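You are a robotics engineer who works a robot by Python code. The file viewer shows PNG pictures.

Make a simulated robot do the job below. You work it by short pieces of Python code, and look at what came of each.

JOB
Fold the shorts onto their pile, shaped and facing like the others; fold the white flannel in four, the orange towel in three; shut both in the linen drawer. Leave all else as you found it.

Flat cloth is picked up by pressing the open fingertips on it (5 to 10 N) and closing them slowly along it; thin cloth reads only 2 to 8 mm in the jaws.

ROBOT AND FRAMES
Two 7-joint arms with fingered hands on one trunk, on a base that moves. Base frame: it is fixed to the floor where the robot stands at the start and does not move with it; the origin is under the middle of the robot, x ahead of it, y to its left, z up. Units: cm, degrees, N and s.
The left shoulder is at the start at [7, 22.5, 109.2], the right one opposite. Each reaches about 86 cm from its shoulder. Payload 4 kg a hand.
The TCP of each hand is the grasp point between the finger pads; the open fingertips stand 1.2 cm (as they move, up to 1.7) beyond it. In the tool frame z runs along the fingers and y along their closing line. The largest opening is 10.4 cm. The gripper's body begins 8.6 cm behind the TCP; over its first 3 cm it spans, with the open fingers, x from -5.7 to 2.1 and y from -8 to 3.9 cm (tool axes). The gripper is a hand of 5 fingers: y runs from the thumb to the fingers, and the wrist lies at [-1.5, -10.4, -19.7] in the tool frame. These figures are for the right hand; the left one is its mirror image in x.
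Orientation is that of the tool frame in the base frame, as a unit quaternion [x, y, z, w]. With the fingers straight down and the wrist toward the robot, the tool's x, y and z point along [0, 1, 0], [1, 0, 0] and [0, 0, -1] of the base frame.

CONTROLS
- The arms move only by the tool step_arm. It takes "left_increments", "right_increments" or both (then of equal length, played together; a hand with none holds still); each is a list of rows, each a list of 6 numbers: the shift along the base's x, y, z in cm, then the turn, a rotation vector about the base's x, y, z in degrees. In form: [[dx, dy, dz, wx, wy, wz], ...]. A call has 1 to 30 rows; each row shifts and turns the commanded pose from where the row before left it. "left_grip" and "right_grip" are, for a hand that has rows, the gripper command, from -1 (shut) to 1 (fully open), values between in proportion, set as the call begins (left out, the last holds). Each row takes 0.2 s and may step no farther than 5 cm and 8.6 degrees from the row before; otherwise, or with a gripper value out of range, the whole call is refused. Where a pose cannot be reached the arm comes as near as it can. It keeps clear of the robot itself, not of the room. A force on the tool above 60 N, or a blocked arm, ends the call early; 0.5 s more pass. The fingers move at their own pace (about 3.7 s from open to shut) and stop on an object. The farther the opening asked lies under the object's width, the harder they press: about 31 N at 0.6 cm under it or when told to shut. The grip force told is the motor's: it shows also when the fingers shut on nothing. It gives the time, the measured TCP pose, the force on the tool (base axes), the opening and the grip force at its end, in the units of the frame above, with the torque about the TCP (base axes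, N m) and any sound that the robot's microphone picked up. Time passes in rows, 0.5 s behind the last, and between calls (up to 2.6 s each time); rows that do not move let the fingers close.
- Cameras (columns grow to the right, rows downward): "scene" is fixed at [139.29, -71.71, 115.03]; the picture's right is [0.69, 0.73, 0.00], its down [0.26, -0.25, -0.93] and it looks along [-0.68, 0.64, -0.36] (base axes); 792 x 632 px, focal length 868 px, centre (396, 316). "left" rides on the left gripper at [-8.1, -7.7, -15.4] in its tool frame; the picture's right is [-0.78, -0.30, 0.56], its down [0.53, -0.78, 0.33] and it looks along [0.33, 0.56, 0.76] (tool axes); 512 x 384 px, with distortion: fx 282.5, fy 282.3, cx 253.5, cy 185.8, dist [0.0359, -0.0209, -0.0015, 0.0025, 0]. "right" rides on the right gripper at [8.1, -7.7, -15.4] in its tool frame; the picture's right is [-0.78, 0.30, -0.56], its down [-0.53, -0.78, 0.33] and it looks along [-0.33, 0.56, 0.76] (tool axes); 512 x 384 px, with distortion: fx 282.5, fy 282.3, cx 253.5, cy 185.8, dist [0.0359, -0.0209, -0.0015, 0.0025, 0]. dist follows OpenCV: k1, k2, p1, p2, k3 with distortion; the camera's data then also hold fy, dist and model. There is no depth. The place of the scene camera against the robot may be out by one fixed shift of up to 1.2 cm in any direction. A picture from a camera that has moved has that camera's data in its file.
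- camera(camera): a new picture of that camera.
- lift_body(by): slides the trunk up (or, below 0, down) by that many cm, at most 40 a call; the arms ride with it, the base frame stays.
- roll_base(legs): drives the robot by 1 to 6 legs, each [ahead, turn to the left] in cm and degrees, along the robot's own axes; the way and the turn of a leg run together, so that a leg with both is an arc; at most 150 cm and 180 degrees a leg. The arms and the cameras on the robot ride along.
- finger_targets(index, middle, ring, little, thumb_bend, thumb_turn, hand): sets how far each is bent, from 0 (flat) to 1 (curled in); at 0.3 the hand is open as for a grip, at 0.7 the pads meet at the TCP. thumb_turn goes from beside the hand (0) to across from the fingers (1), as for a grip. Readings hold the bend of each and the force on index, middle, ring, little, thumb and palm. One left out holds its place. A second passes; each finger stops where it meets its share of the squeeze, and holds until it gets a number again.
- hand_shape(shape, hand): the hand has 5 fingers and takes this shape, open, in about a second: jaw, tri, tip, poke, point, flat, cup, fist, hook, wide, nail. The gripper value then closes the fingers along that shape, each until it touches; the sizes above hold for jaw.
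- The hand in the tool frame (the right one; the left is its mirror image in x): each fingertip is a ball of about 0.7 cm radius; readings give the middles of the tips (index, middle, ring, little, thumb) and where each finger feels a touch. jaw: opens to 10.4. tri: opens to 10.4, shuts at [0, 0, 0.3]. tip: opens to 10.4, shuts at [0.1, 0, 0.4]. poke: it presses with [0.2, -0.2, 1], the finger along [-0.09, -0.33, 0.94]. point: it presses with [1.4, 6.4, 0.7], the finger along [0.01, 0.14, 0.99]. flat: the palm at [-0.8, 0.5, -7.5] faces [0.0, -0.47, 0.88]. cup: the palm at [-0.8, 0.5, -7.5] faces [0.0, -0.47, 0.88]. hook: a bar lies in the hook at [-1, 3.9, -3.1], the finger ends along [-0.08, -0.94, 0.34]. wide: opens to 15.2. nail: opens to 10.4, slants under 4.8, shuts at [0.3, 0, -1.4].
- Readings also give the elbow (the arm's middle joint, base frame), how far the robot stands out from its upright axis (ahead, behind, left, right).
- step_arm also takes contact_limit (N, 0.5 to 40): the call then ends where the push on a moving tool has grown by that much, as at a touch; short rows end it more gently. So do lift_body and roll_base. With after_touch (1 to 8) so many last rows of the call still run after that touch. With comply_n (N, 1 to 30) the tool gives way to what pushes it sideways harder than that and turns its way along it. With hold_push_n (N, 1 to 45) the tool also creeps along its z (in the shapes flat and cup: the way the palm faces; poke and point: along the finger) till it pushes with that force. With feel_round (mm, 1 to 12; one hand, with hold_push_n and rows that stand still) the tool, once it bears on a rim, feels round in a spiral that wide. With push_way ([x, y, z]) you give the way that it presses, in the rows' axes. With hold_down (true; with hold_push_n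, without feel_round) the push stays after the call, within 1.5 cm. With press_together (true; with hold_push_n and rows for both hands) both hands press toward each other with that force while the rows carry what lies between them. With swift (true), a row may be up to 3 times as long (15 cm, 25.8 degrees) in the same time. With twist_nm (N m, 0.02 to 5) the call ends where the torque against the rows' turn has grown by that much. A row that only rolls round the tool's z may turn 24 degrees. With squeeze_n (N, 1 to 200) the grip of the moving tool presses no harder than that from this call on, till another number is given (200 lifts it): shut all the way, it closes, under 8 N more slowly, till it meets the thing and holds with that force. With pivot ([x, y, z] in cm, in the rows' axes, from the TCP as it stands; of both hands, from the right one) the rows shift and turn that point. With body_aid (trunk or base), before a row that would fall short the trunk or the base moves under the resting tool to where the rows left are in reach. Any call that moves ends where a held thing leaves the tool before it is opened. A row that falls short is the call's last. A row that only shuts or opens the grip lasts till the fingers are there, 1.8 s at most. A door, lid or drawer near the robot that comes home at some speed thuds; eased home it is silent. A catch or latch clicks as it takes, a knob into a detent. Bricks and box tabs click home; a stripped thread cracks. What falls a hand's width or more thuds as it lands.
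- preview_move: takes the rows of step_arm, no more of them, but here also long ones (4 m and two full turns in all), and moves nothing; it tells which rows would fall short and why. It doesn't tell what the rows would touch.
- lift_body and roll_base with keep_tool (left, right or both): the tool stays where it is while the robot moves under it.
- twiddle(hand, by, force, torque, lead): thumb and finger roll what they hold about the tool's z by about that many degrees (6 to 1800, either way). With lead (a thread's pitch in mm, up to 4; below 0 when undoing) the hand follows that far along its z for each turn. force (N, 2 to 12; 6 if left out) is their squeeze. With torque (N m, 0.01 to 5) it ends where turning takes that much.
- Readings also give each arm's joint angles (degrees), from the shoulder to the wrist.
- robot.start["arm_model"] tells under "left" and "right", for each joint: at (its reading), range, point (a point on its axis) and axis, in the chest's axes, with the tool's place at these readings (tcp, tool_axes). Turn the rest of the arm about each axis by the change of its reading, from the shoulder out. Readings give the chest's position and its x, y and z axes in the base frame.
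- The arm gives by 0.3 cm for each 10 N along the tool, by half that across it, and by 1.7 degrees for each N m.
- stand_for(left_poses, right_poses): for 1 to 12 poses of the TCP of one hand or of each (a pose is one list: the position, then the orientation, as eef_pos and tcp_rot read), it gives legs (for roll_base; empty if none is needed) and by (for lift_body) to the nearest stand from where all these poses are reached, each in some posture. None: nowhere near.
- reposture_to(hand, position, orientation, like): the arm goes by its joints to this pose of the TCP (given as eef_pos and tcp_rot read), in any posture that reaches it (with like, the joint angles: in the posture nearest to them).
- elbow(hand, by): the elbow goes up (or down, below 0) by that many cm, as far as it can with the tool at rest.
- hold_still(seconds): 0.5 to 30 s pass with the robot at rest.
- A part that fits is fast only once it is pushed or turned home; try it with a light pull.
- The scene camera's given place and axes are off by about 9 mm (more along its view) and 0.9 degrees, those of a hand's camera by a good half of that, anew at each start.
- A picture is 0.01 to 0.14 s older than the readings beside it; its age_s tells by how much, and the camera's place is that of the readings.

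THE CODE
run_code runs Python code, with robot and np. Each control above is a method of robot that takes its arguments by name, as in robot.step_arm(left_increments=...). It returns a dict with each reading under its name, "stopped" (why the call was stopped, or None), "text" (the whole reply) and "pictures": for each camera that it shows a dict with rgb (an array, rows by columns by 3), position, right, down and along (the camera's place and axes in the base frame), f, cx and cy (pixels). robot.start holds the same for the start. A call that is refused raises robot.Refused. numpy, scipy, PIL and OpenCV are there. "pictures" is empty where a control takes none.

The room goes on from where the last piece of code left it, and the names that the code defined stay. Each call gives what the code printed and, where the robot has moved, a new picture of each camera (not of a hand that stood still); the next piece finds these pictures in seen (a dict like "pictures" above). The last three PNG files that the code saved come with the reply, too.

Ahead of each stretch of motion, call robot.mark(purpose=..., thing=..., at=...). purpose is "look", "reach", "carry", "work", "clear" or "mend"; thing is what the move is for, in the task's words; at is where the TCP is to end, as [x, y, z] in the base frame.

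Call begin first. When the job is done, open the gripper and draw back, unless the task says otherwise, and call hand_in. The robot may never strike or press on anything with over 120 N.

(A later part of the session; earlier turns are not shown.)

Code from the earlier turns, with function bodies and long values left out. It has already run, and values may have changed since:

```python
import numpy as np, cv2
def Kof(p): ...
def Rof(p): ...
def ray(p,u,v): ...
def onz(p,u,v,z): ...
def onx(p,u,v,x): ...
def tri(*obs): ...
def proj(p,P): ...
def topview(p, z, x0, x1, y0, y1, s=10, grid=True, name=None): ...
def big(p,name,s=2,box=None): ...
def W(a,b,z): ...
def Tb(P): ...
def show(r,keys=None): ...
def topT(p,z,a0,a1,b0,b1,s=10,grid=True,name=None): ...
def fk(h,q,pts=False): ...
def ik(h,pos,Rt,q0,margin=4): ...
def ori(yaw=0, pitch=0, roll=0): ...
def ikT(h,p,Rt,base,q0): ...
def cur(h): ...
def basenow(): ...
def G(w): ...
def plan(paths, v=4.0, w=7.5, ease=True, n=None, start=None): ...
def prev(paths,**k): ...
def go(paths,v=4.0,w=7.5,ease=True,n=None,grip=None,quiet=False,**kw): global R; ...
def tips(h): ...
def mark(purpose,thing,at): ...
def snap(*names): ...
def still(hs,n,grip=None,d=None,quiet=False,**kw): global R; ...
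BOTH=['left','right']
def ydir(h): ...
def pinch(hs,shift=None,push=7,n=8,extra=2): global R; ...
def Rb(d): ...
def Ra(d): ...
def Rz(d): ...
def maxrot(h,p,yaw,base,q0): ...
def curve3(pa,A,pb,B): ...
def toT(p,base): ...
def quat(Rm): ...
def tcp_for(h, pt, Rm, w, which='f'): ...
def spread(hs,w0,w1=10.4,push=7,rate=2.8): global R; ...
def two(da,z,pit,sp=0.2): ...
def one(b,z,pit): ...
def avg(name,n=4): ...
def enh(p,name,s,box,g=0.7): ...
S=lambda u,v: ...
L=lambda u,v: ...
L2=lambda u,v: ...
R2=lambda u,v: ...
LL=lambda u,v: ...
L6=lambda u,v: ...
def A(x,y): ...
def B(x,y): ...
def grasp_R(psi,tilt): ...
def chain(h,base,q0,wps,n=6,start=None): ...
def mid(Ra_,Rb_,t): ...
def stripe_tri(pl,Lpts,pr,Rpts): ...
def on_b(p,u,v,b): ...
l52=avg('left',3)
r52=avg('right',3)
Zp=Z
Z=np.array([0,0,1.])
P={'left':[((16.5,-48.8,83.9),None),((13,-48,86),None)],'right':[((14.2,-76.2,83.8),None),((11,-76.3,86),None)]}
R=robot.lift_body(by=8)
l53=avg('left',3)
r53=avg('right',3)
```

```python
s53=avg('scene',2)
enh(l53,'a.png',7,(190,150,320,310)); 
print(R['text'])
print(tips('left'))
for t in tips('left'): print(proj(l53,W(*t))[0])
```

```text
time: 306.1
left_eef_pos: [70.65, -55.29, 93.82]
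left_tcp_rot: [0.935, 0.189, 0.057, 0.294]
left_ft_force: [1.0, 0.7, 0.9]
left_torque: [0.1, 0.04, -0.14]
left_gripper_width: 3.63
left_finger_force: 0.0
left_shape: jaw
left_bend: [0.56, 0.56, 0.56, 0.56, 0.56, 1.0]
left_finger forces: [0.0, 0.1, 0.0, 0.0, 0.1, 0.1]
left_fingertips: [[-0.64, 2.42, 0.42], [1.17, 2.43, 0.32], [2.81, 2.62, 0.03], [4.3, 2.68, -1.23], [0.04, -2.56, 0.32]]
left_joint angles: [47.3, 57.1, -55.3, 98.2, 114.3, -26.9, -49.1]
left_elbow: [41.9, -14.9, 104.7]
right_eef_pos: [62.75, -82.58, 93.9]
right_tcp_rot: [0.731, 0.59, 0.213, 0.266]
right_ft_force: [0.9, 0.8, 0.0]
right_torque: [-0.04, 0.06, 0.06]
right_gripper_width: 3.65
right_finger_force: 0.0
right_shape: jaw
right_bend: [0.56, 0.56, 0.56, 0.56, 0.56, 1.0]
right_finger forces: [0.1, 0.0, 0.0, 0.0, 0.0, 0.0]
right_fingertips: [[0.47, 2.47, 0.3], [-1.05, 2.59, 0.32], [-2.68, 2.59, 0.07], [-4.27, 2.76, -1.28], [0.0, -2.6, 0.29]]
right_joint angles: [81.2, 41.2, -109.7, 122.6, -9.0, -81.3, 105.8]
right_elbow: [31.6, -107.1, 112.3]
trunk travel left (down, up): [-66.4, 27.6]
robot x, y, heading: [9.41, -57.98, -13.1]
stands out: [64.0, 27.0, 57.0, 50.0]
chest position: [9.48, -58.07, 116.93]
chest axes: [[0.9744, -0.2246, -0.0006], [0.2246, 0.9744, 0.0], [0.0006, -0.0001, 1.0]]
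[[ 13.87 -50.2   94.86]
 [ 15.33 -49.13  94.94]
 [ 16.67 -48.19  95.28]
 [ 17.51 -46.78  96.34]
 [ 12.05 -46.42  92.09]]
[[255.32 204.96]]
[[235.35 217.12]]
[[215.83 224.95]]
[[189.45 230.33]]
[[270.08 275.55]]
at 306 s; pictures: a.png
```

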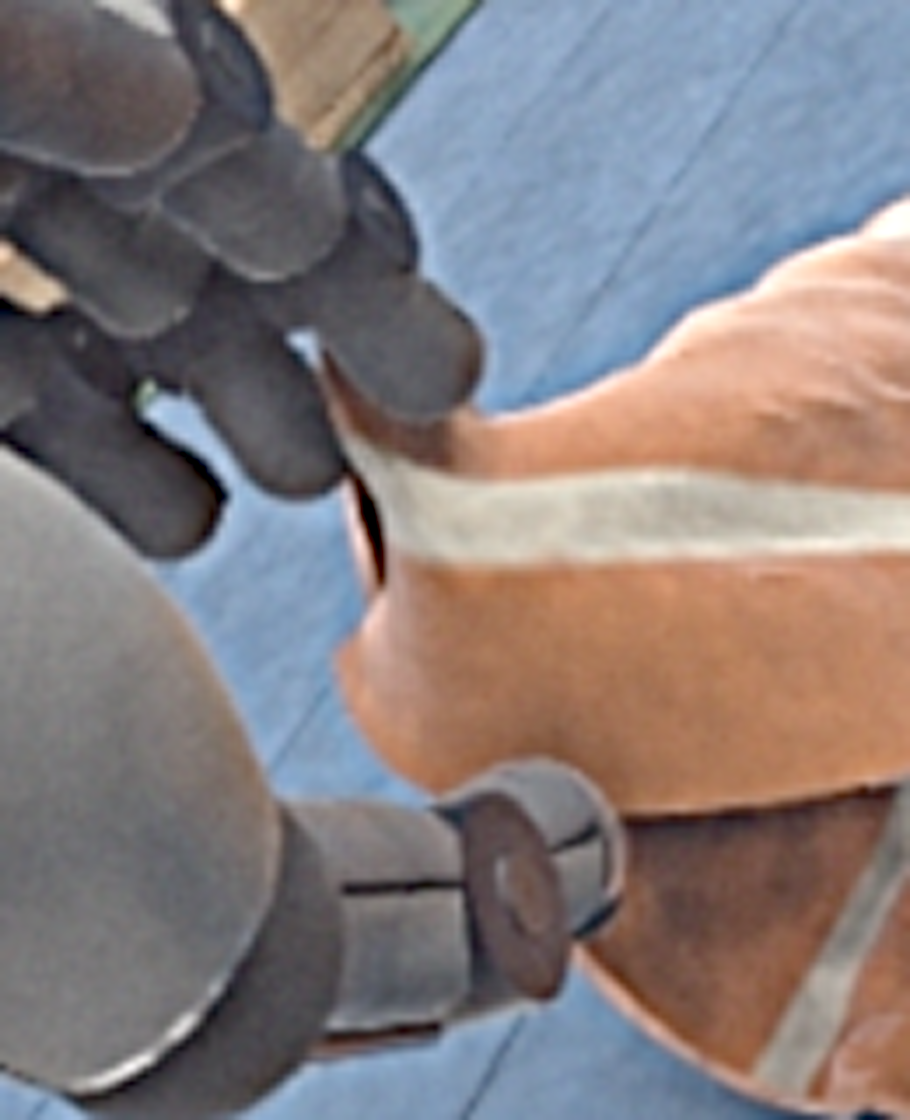

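```python
mark('mend','orange towel',(1.5,-65.5,86.5))
P={'right':[((4.5,-70,91),None),((1.5,-65.5,86.5),ori(0,44))]}
r=prev(P,v=2.5)
if 'every row is in reach' in r['text']:
    go(P,v=2.5,grip={'right':4.6})
    l54=avg('left',3); r54=avg('right',3); big(l54,'a.png',2); big(r54,'b.png',2)
```

```text
9 rows: every row is in reach
right fingertips at the last pose, as now bent (base frame): [[57.7, -69.9, 88.0], [57.4, -71.5, 88.1], [56.9, -73.0, 88.4], [55.8, -74.4, 89.4], [54.0, -69.7, 84.5]]
stopped: None t 308.7
left T [ 13.06 -48.03  93.91] F [0.38 1.1  0.4 ] w 3.56 gf 0.0 ff [0.1, 0.1, 0.1, 0.0, 0.0, 0.0] q [47.4, 57.2, -55.4, 98.4, 114.2, -26.9, -48.9] elb [-23.4  -14.48 104.7 ]
right T [  1.4  -65.49  86.62] F [ 1.64  0.45 -0.3 ] w 4.51 gf 0.1 ff [0.0, 0.0, 0.0, 0.1, 0.0, 0.1] q [64.5, 18.8, -115.3, 118.7, -24.7, -106.5, 108.4] elb [-11.4  -95.46 102.5 ]
base T [-46.22 -63.38] hd -1.0999999999999996 chest z 116.92 out [64.0, 27.0, 57.0, 38.0]
at 309 s; pictures: scene, right, a.png, b.png
```

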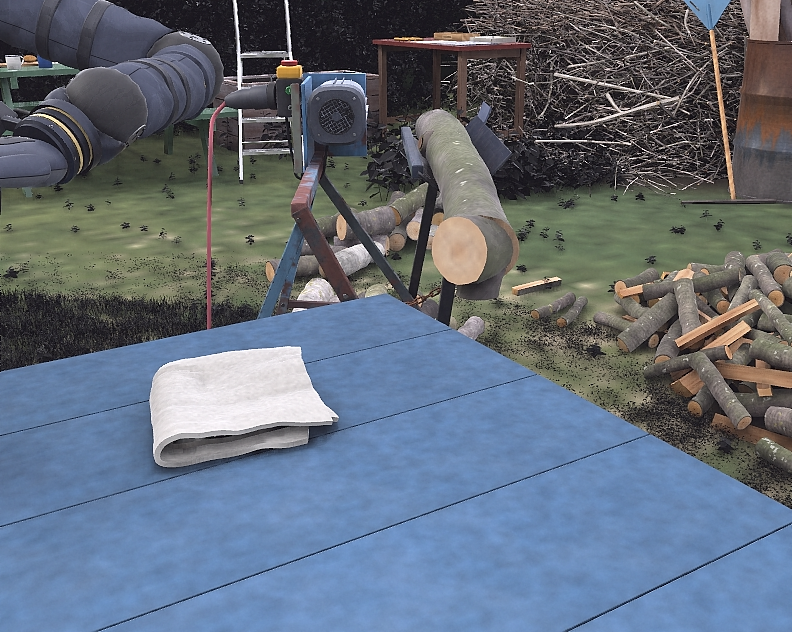

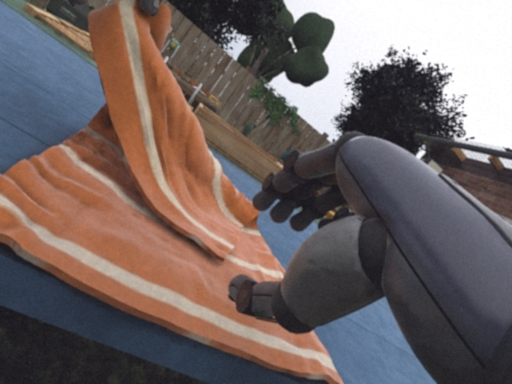

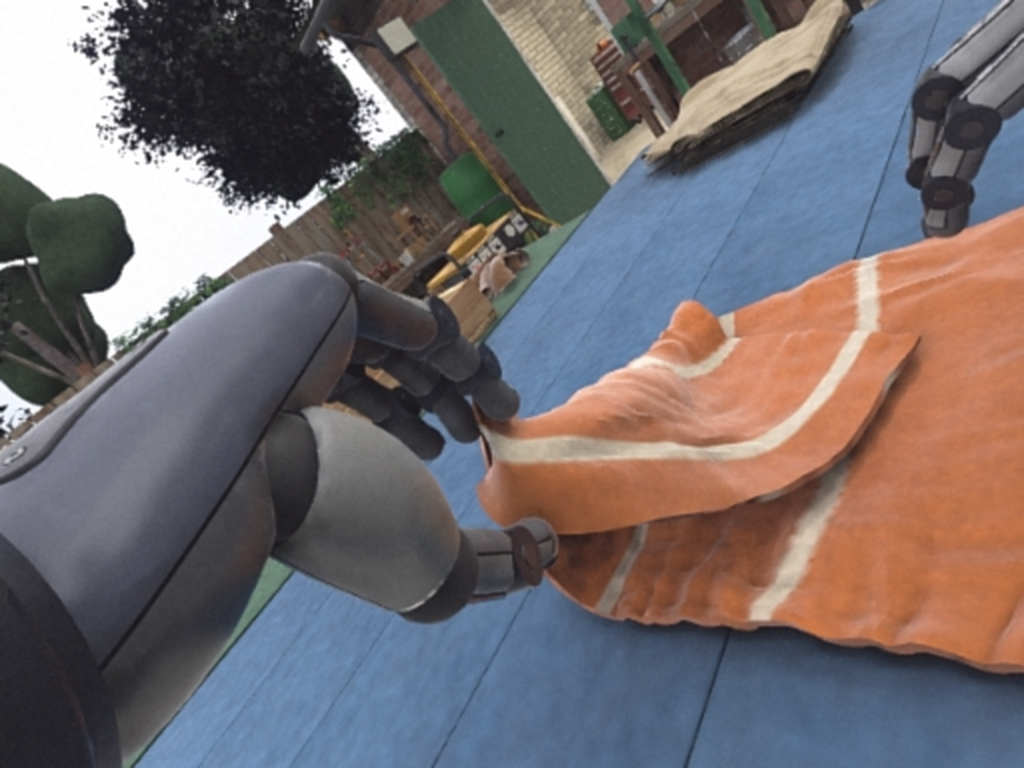

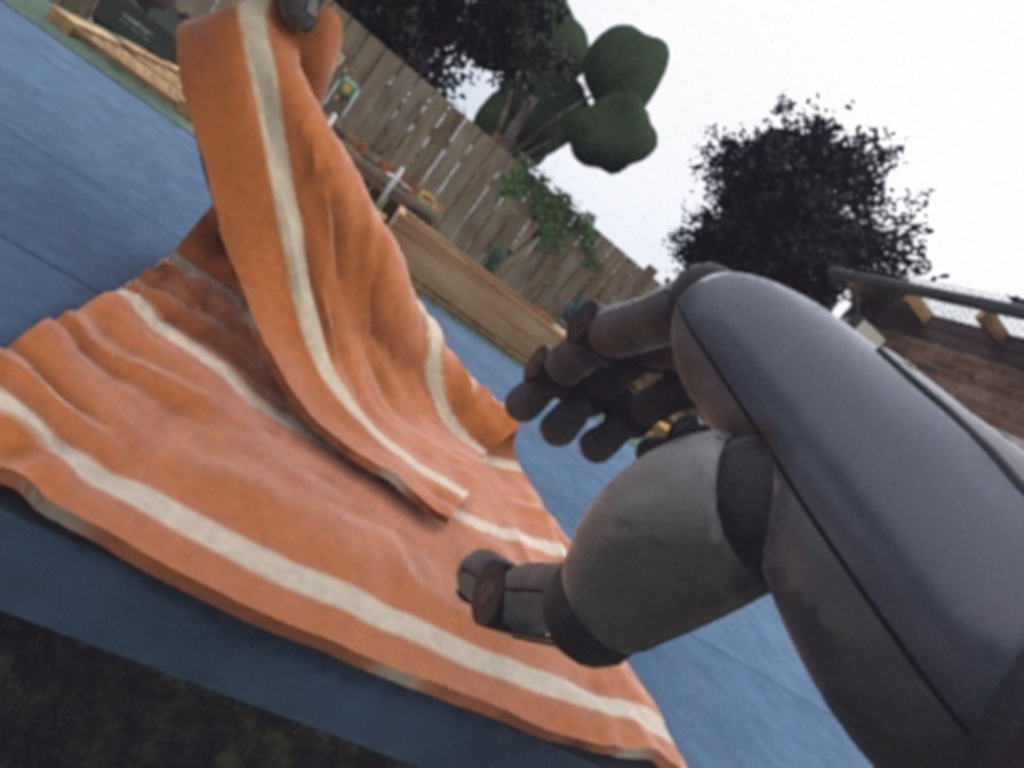

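```python
def t2(pl,a,pr,b):
    x,e=tri((pl,a[0]/2-.25,a[1]/2-.25),(pr,b[0]/2-.25,b[1]/2-.25)); return Tb(x).round(2),e[0]
print('corner',t2(l54,(920,338),r54,(446,518)))
print('stripe end',t2(l54,(863,331),r54,(467,497)))
print('bright1',t2(l54,(893,378),r54,(392,479)))
print('bright2',t2(l54,(765,497),r54,(247,320)))
print('s4 left',t2(l54,(760,618),r54,(120,290)),'s3 left',t2(l54,(602,612),r54,(170,258)))
print('s4 right',t2(l54,(866,258),r54,(567,552)),'s3 right',t2(l54,(728,313),r54,(520,467)))
stripe_tri(l54,[(905,358),(880,402),(860,432),(840,456),(810,476),(760,497),(700,511)],r54,[(446,516),(392,479),(350,452),(310,425),(280,378),(247,320),(222,240),(195,140)])
print('stripe5',[Zp(r54,*q,80.6) for q in [(0,402),(100,475),(250,560),(400,620),(550,685),(662,725)]])
print('end',[Zp(r54,*q,80.5) for q in [(0,465),(120,540),(250,607),(400,672),(550,728),(680,760)]])
print('table edge',[Zp(r54,*q,80) for q in [(0,495),(300,650)]])
enh(r54,'a.png',5,(110,170,290,330))
```

```text
corner (array([  7.91, -67.59,  81.25]), 0.15)
stripe end (array([ 10.71, -69.03,  81.44]), 0.13)
bright1 (array([  8.67, -64.62,  81.34]), 0.21)
bright2 (array([ 11.75, -55.67,  83.23]), 0.22)
s4 left (array([ 11.59, -50.96,  81.51]), 0.18) s3 left (array([ 20.17, -50.06,  81.07]), 0.18)
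s4 right (array([ 11.78, -76.75,  81.28]), 0.34) s3 right (array([ 21.51, -75.82,  80.95]), 0.2)
(905, 358) [429. 505.] [  8.62 -66.76  80.95] [0.0, 0.0]
(880, 402) [375. 468.] [  9.35 -63.76  80.89] [0.0, 0.0]
(860, 432) [341. 446.] [ 10.04 -61.99  80.72] [0.0, 0.0]
(840, 456) [315. 428.] [ 10.8  -60.67  80.51] [0.0, 0.0]
(810, 476) [294. 400.] [ 11.77 -59.19  80.82] [0.0, 0.0]
(760, 497) [282. 382.] [ 14.38 -58.38  80.25] [0.0, 0.0]
(700, 511) [298. 406.] [ 20.79 -60.21  76.71] [0.0, 0.0]
stripe5 [array([  2.2, -52.1,  80.6]), array([  1.2, -55.4,  80.6]), array([  0.5, -60. ,  80.6]), array([  0.8, -65.3,  80.6]), array([  1. , -72. ,  80.6]), array([  1.7, -78.6,  80.6])]
end [array([  0. , -53.5,  80.5]), array([ -0.7, -56.8,  80.5]), array([ -1.1, -60.5,  80.5]), array([ -1.2, -65.4,  80.5]), array([ -0.9, -71.5,  80.5]), array([  0.3, -78.8,  80.5])]
table edge [array([ -0.3, -53.9,  80. ]), array([ -1.3, -62.4,  80. ])]
at 309 s; pictures: a.png
```

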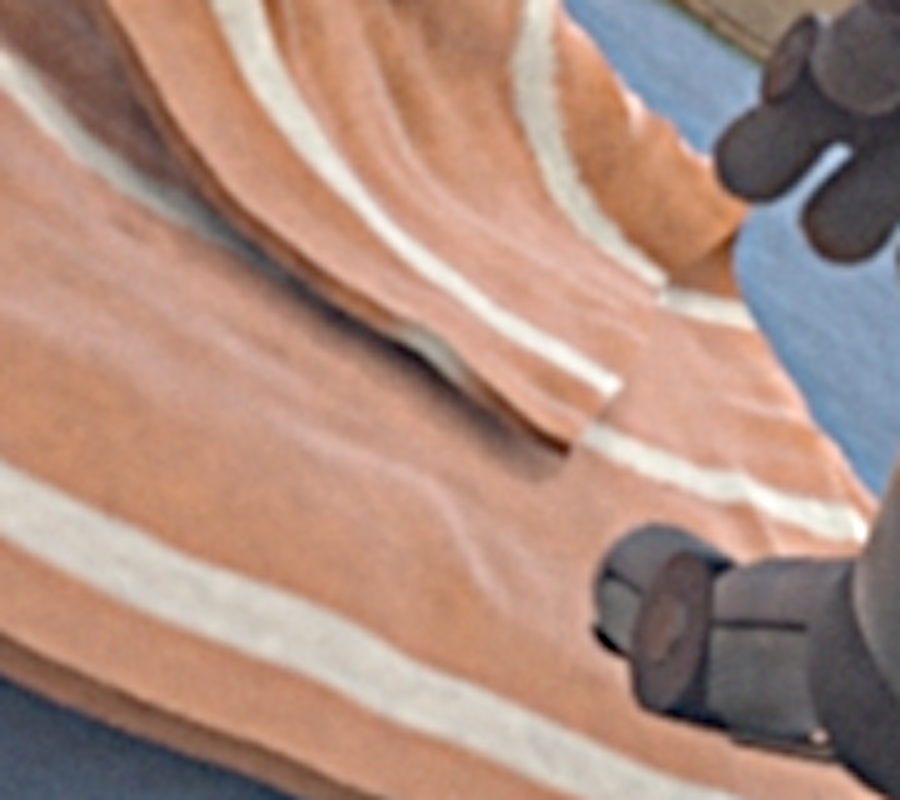

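```python
stripe_tri(l54,[(840,375),(800,420),(760,446),(700,452),(650,450),(600,447),(550,447)],r54,[(467,497),(420,468),(380,437),(345,400),(320,355),(300,290),(290,220),(272,130),(255,20)])
print()
stripe_tri(l54,[(700,511),(650,521),(600,529),(560,532)],r54,[(247,320),(222,240),(195,140),(180,50)])
print(Tb(l54['position']),Tb(r54['position']))
for pt in [(11.75,-55.7,83.2),(11.2,-57.5,81.8),(12,-54,85.5)]:
    print(pt,proj(l54,W(*pt))[0]*2,proj(r54,W(*pt))[0]*2)
for pit in (44,50):
  for yaw in (0,10):
    Rm=ori(yaw,pit); p=tcp_for('right',(14.5,-56.5,81.0),Rm,5.0,'t'); print(pit,yaw,p); prev({'right':[(p,Rm)]},v=2.5)
```

```text
(840, 375) [418. 466.] [ 11.56 -66.14  81.08] [0.0, 0.0]
(800, 420) [364. 420.] [ 12.82 -62.69  81.29] [0.0, 0.0]
(760, 446) [335. 383.] [ 14.23 -60.58  81.73] [0.0, 0.0]
(700, 452) [294. 245.] [ 12.82 -55.38  86.88] [0.0, 0.0]
(650, 450) [280. 169.] [ 12.86 -53.27  89.33] [0.0, 0.0]
(600, 447) [266.  93.] [ 12.75 -51.37  91.58] [0.0, 0.0]
(550, 447) [447. 484.] [ 90.8  -99.92  47.15] [0.0, 0.0]

(700, 511) [195. 138.] [  9.97 -50.75  88.73] [0.0, 0.0]
(650, 521) [190. 110.] [ 11.25 -49.81  89.34] [0.0, 0.0]
(600, 529) [184.  73.] [ 12.27 -48.71  90.27] [0.0, 0.0]
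(560, 532) [180.  50.] [ 13.21 -47.96  90.91] [0.07, 0.07]
[ -2.14 -40.15 102.21] [-14.81 -57.38  92.26]
(11.75, -55.7, 83.2) [[767.56 501.1 ]] [[251.86 319.05]]
(11.2, -57.5, 81.8) [[804.53 489.73]] [[269.62 368.61]]
(12, -54, 85.5) [[723.91 497.62]] [[244.64 253.81]]
44 0 [ 16.67 -56.5   84.21]
9 rows: every row is in reach
right fingertips at the last pose, as now bent (base frame): [[74.9, -64.3, 85.9], [74.5, -65.9, 86.0], [74.0, -67.5, 86.3], [72.9, -68.9, 87.3], [70.4, -64.0, 81.8]]
44 10 [ 16.63 -56.12  84.21]
9 rows: every row is in reach
right fingertips at the last pose, as now bent (base frame): [[74.9, -63.5, 85.9], [74.8, -65.2, 86.0], [74.6, -66.8, 86.3], [73.7, -68.3, 87.3], [70.4, -63.9, 81.8]]
50 0 [ 16.39 -56.5   84.42]
9 rows: every row is in reach
right fingertips at the last pose, as now bent (base frame): [[74.4, -64.2, 86.4], [74.0, -65.8, 86.5], [73.5, -67.4, 86.8], [72.3, -68.7, 87.7], [70.4, -63.9, 81.8]]
50 10 [ 16.36 -56.17  84.42]
9 rows: every row is in reach
right fingertips at the last pose, as now bent (base frame): [[74.4, -63.5, 86.4], [74.3, -65.2, 86.5], [74.1, -66.8, 86.8], [73.1, -68.3, 87.7], [70.4, -63.9, 81.8]]
at 309 s; pictures: scene
```

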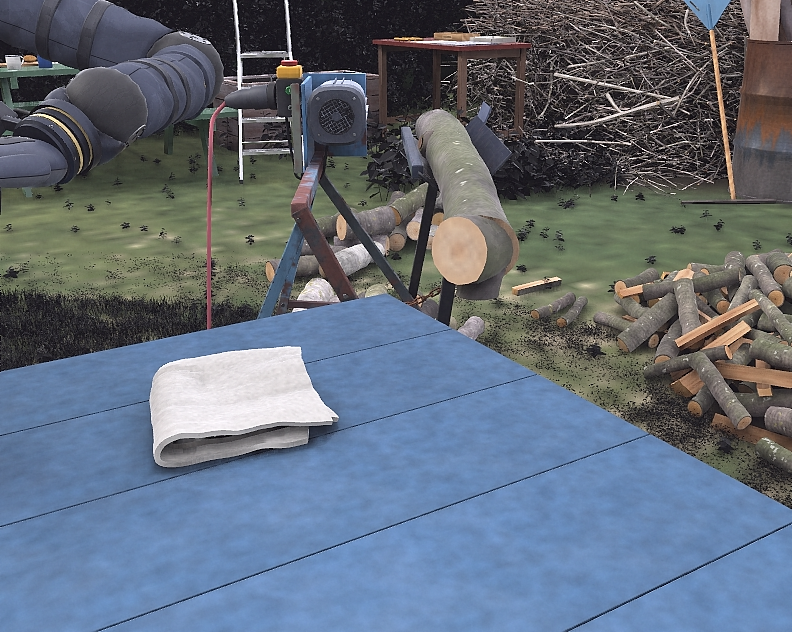

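```python
stripe_tri(l54,[(530,418),(560,405),(590,385),(620,368),(650,345),(672,320)],r54,[(320,105),(345,150),(395,240),(420,300),(450,350),(505,405)])
print(t2(l54,(685,301),r54,(517,425)))
print('stripe2'); stripe_tri(l54,[(735,340),(715,362),(690,372),(660,364),(640,362)],r54,[(485,455),(455,425),(437,390),(433,350),(428,318)])
```

```text
(530, 418) [320. 105.] [ 16.89 -52.63  92.58] [0.03, 0.03]
(560, 405) [330. 122.] [ 15.85 -53.54  92.23] [0.0, 0.0]
(590, 385) [380. 212.] [ 18.33 -57.69  90.02] [0.0, 0.0]
(620, 368) [444. 340.] [ 24.59 -66.21  84.94] [0.0, 0.0]
(650, 345) [474. 374.] [ 23.89 -69.36  84.2 ] [0.01, 0.01]
(672, 320) [505. 405.] [ 23.71 -72.75  83.65] [0.08, 0.08]
(array([ 23.2 , -74.47,  83.44]), 0.58)
stripe2
(735, 340) [429. 323.] [ 13.17 -62.52  87.35] [0.0, 0.0]
(715, 362) [458. 428.] [ 20.39 -69.7   81.18] [0.0, 0.0]
(690, 372) [452. 420.] [ 22.75 -69.78  80.74] [0.0, 0.0]
(660, 364) [429. 326.] [ 19.18 -63.77  86.14] [0.0, 0.0]
(640, 362) [428. 319.] [ 20.46 -63.76  86.42] [0.18, 0.18]
at 309 s; pictures: none, as the robot has not moved
```

```python
Rm=ori(0,50)@Rz(25)
p1=tcp_for('right',(6,-55.5,81.9),Rm,9.5,'t'); p2=tcp_for('right',(14.3,-55.5,81.4),Rm,9.5,'t'); print(p1,p2)
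P={'right':[(p1,Rm),(p2,Rm)]}
r=prev(P,v=1.5,w=4)
if 'every row is in reach' in r['text']:
    mark('mend','orange towel',p2); go(P,v=1.5,w=4,grip={'right':9.5})
    print(tips('right'))
    l55=avg('left',2); r55=avg('right',2); big(l55,'a.png',2); big(r55,'b.png',2)
```

```text
[  9.   -57.85  86.65] [ 17.3  -57.85  86.15]
15 rows: every row is in reach
right fingertips at the last pose, as now bent (base frame): [[74.8, -67.0, 88.1], [73.9, -68.4, 87.6], [73.0, -69.7, 87.3], [71.4, -70.9, 87.7], [71.5, -64.2, 83.7]]
stopped: None t 312.1
left T [ 13.08 -48.    93.9 ] F [-0.02  1.53  1.1 ] w 3.59 gf 0.0 ff [0.0, 0.0, 0.0, 0.0, 0.1, 0.1] q [47.4, 57.2, -55.4, 98.3, 114.2, -26.9, -48.9] elb [-23.4  -14.48 104.7 ]
right T [ 17.33 -57.83  86.09] F [-0.42 -0.91 -0.1 ] w 9.5 gf 0.0 ff [0.0, 0.0, 0.0, 0.1, 0.1, 0.0] q [51.4, -0.9, -87.0, 73.5, -32.4, -88.8, 116.3] elb [-13.74 -83.99  96.4 ]
base T [-46.22 -63.38] hd -1.0999999999999996 chest z 116.92 out [68.0, 27.0, 57.0, 31.0]
[[ 20.96 -59.56  89.81]
 [ 20.47 -61.15  89.28]
 [ 19.84 -62.59  89.01]
 [ 18.03 -63.86  89.32]
 [ 14.26 -55.54  82.  ]]
at 312 s; pictures: scene, right, a.png, b.png
```

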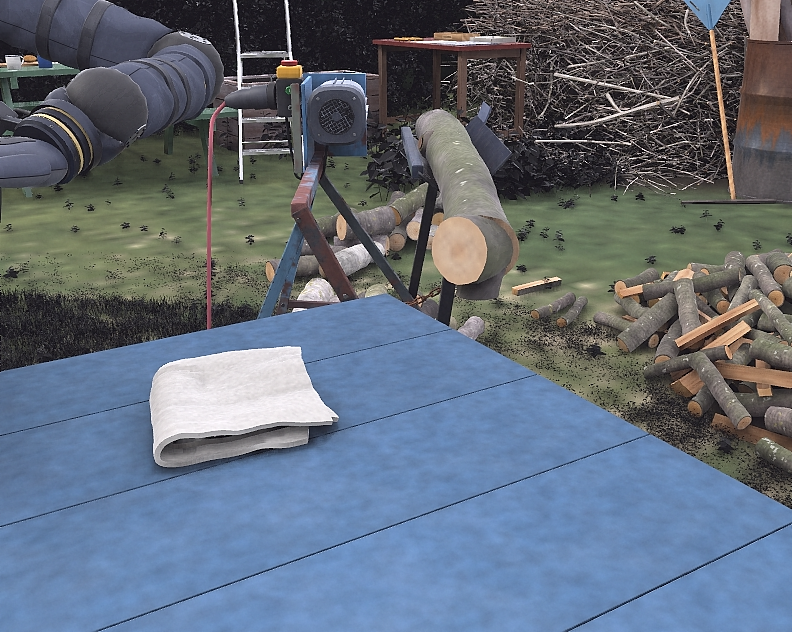

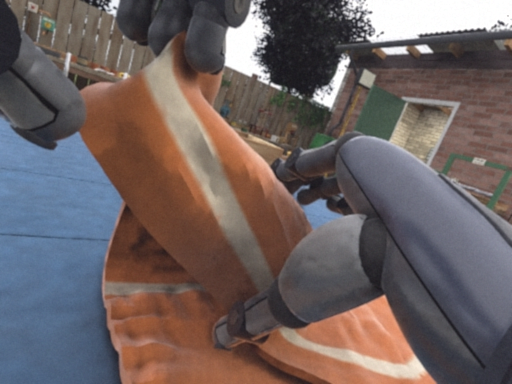

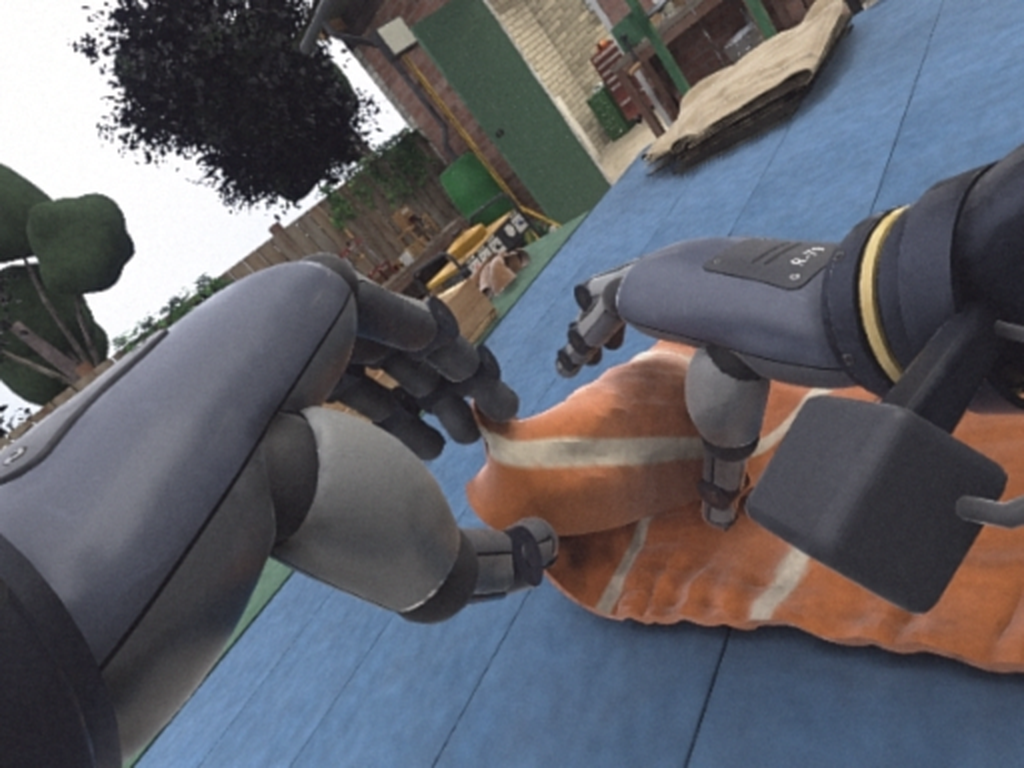

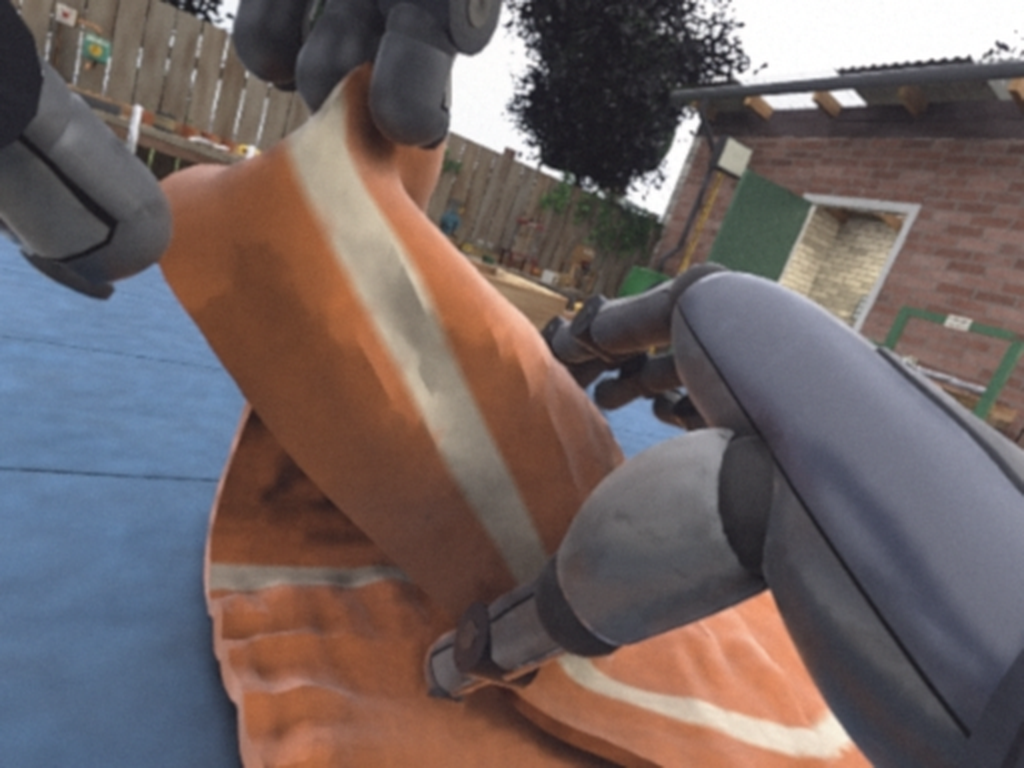

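```python
P={'right':[((8,-60,87.5),None),((4,-63,87.5),None)],'left':[((13.08,-48,93.9),None),((12.5,-52,97.5),None)]}
P['right'].append(((3,-64,87),None)); P['left'].append(((11,-57.5,102),None))
r=prev(P,v=2.2)
if 'every row is in reach' in r['text']:
    mark('mend','orange towel',(11,-57.5,102)); go(P,v=1.8,grip={'left':0})
    l56=avg('left',2); r56=avg('right',2); big(l56,'a.png',2); big(r56,'b.png',2)
```

```text
12 rows: every row is in reach
left fingertips at the last pose, as now bent (base frame): [[67.0, -66.5, 103.1], [68.5, -65.8, 103.1], [70.0, -65.0, 103.5], [71.2, -63.9, 104.5], [65.9, -62.3, 100.3]]
right fingertips at the last pose, as now bent (base frame): [[60.7, -71.4, 90.7], [59.9, -72.8, 90.2], [58.9, -74.1, 89.9], [56.8, -75.0, 90.2], [54.9, -65.9, 82.9]]
stopped: None t 315.4
left T [ 10.98 -57.51 102.07] F [ 0.41 -0.01 -0.4 ] w 0.0 gf 2.8 ff [0.1, 0.0, 0.0, 0.0, 0.0, 0.0] q [65.4, 52.5, -67.1, 110.1, 78.3, -25.8, -1.0] elb [-18.51 -16.31 108.6 ]
right T [  2.98 -64.06  86.98] F [ 1.84  0.49 -0.4 ] w 9.5 gf 0.0 ff [0.1, 0.0, 0.0, 0.0, 0.0, 0.1] q [29.9, 12.6, -80.2, 107.8, -53.4, -99.0, 100.4] elb [-23.16 -91.62  88.7 ]
base T [-46.22 -63.38] hd -1.0999999999999996 chest z 116.85 out [62.0, 27.0, 55.0, 34.0]
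at 315 s; pictures: scene, right, left, a.png, b.png
```

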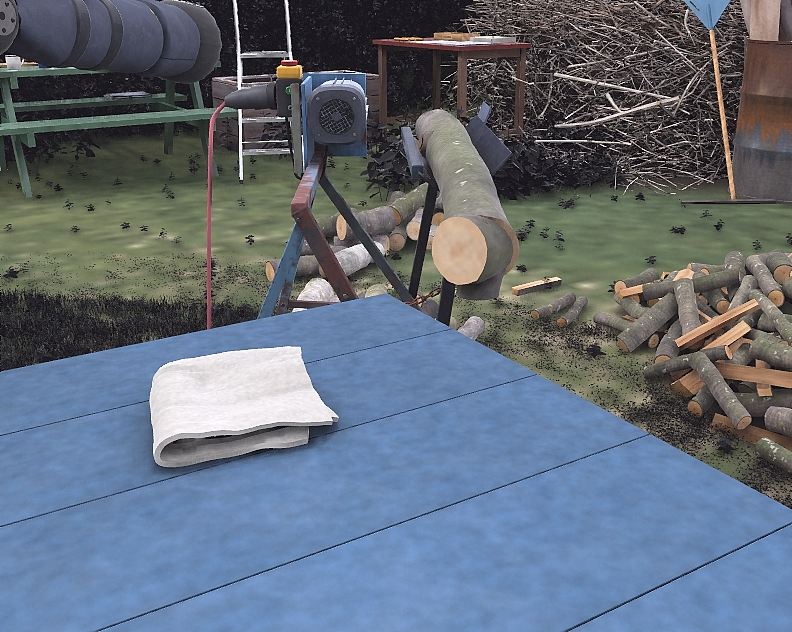

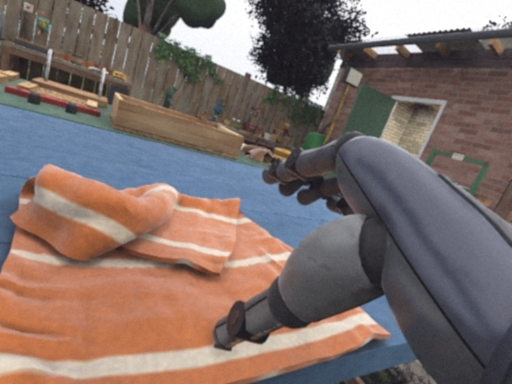

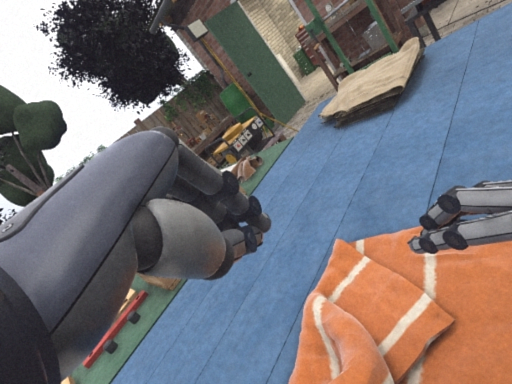

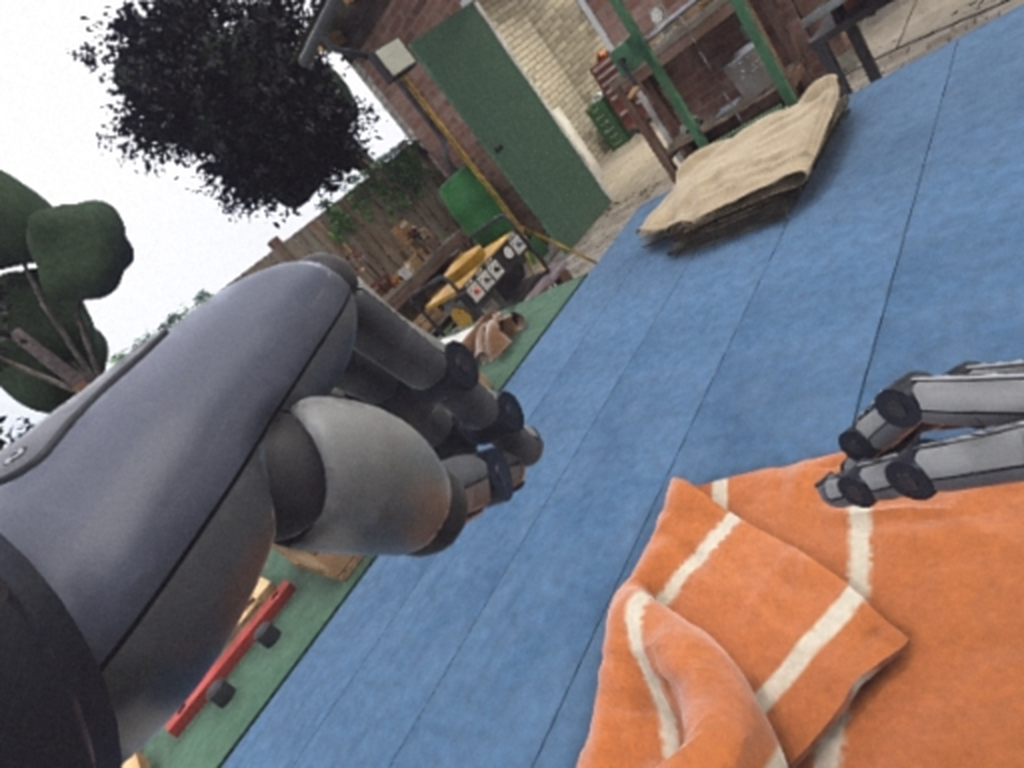

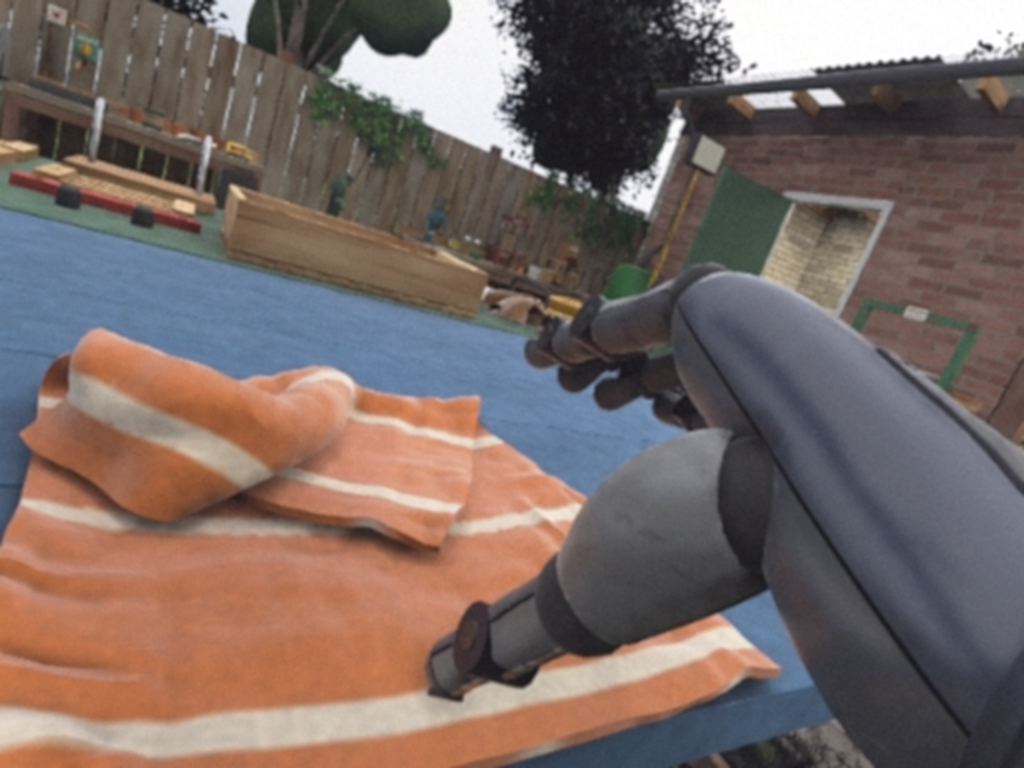

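```python
print('right corner',[Zp(r56,780,672,z) for z in (80.2,80.8)],'stripe end',Zp(r56,735,638,80.6), 'r54', Zp(r54,682,762,80.4))
print('end',[Zp(r56,*q,80.3) for q in [(720,690),(640,718),(560,742),(480,766)]])
print('table edge',[Zp(r56,*q,80) for q in [(808,686),(700,710)]])
print('left edge',[Zp(r56,*q,80.6) for q in [(25,500),(5,545)]],[Zp(r54,*q,80.6) for q in [(120,288),(55,320),(0,350)]],[Zp(l54,*q,80.6) for q in [(760,622),(900,648),(1020,666)]])
RLg=ori(-14,42); RRg=ori(14,42)
fl=tcp_for('left',(4,-54,84),RLg,6.0); fr=tcp_for('right',(4,-75.7,84),RRg,6.0); print(fl,fr)
pl,Rl=cur('left'); pr,Rr=cur('right')
P={'left':[((4,-53.5,93),mid(Rl,RLg,.5)),(fl,RLg)],'right':[((1,-72,86),mid(Rr,RRg,.6)),(fr,RRg)]}
r=prev(P,v=2.8,w=6)
base=basenow()
chain('left',base,R['left_joint angles'],P['left']+[(fl+[-3.5,0,-3.5],RLg)]); chain('right',base,R['right_joint angles'],P['right']+[(fr+[-3.5,0,-3.5],RRg)]);
```

```text
right corner [array([ -0.5, -79.1,  80.2]), array([ -0.9, -78. ,  80.8])] stripe end [  1.2 -77.9  80.6] r54 [  0.4 -79.1  80.4]
end [array([ -0.8, -74.5,  80.3]), array([ -1.2, -69.7,  80.3]), array([ -1.3, -66. ,  80.3]), array([ -1.5, -63.1,  80.3])]
table edge [array([ -1.3, -80.3,  80. ]), array([ -1.2, -73. ,  80. ])]
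left edge [array([ 11.2, -50.8,  80.6]), array([  8.6, -50.8,  80.6])] [array([ 13.6, -50.3,  80.6]), array([  8. , -50.5,  80.6]), array([  4.6, -50.7,  80.6])] [array([ 12.3, -51.4,  80.6]), array([  7.1, -51.4,  80.6]), array([  3.9, -51.5,  80.6])]
[  1.02 -53.52  82.51] [  1.02 -76.18  82.51]
10 rows: every row is in reach
left fingertips at the last pose, as now bent (base frame): [[58.0, -59.1, 82.4], [58.5, -57.3, 82.4], [59.2, -55.8, 82.6], [59.2, -54.2, 83.7], [57.7, -58.1, 82.2]]
right fingertips at the last pose, as now bent (base frame): [[57.3, -79.6, 85.9], [57.4, -81.3, 85.9], [57.2, -82.9, 86.2], [55.9, -84.5, 87.2], [49.1, -80.5, 78.5]]
left [  4.  -53.5  93. ] [ 18.  51. -39. 130.  12. -34.  39.] err 0.0 jump 14 elb [-30. -16.  97.]
left [  1.  -53.5  82.5] [-13.  23. -28. 124. -33. -31.  47.] err 0.0 jump 8 elb [-44. -29.  86.]
left [ -2.5 -53.5  79. ] [-23.  18. -24. 121. -43. -21.  50.] err 0.0 jump 2 elb [-49. -32.  87.]
right [  1. -72.  86.] [ 33.  39. -85. 125. -46. -81.  97.] err 0.0 jump 5 elb [ -25. -106.   94.]
right [  1.  -76.2  82.5] [ 36.  52. -89. 123. -46. -61. 101.] err 0.0 jump 3 elb [ -27. -111.   99.]
right [ -2.5 -76.2  79. ] [ 31.  52. -92. 121. -55. -63. 105.] err 0.0 jump 2 elb [ -29. -111.   98.]
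at 316 s; pictures: scene
```

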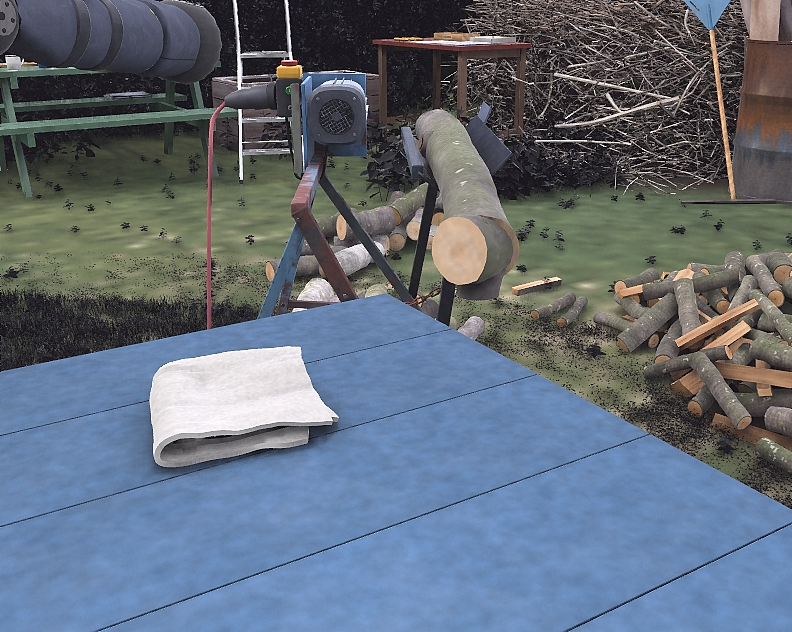

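```python
fl=tcp_for('left',(2.8,-54,83.2),RLg,6.5); fr=tcp_for('right',(2.8,-75.8,83.2),RRg,6.5); print(fl,fr)
P={'left':[((2,-53.5,92),mid(Rl,RLg,.55)),(fl+[-0.8,0,3.5],RLg),(fl,RLg)],'right':[((0.5,-71,87.5),mid(Rr,RRg,.6)),(fr+[-0.8,0,3.5],RRg),(fr,RRg)]}
r=prev(P,v=2.6,w=6)
if 'every row is in reach' in r['text']:
    mark('reach','orange towel',fr); go(P,v=2.6,w=6,grip={'left':6.5,'right':6.5})
    print(tips('left'),tips('right'))
    l57=avg('left',2); r57=avg('right',2); big(l57,'a.png',2); big(r57,'b.png',2)
```

```text
[ -0.36 -53.47  81.54] [ -0.36 -76.33  81.54]
12 rows: every row is in reach
left fingertips at the last pose, as now bent (base frame): [[56.7, -58.8, 81.4], [57.2, -56.9, 81.4], [57.9, -55.5, 81.7], [57.9, -53.8, 82.8], [56.3, -57.7, 81.3]]
right fingertips at the last pose, as now bent (base frame): [[56.0, -79.4, 84.9], [56.0, -81.1, 84.9], [55.8, -82.7, 85.2], [54.6, -84.4, 86.2], [47.7, -80.3, 77.5]]
stopped: None t 319.1
left T [ -0.29 -53.5   81.55] F [-0.1   0.49  0.6 ] w 6.56 gf 0.0 ff [0.0, 0.0, 0.0, 0.0, 0.0, 0.0] q [-13.0, 27.7, -32.7, 123.5, -43.2, -33.5, 59.7] elb [-43.61 -26.65  87.6 ]
right T [ -0.37 -76.29  81.53] F [ 1.3  -0.34 -0.4 ] w 6.56 gf 0.1 ff [0.1, 0.1, 0.0, 0.0, 0.0, 0.1] q [33.5, 52.4, -88.7, 123.4, -49.5, -61.9, 101.2] elb [ -27.98 -111.25   98.9 ]
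base T [-46.22 -63.38] hd -1.0999999999999996 chest z 116.95 out [51.0, 27.0, 44.0, 54.0]
[[  2.77 -54.89  83.88]
 [  3.1  -53.15  83.82]
 [  3.21 -51.56  84.29]
 [  2.96 -49.81  85.21]
 [ -2.95 -52.82  78.63]] [[  2.52 -74.95  83.76]
 [  2.94 -76.65  83.93]
 [  3.17 -78.19  84.17]
 [  2.89 -79.89  85.24]
 [ -3.02 -76.94  78.6 ]]
at 319 s; pictures: scene, right, left, a.png, b.png
```

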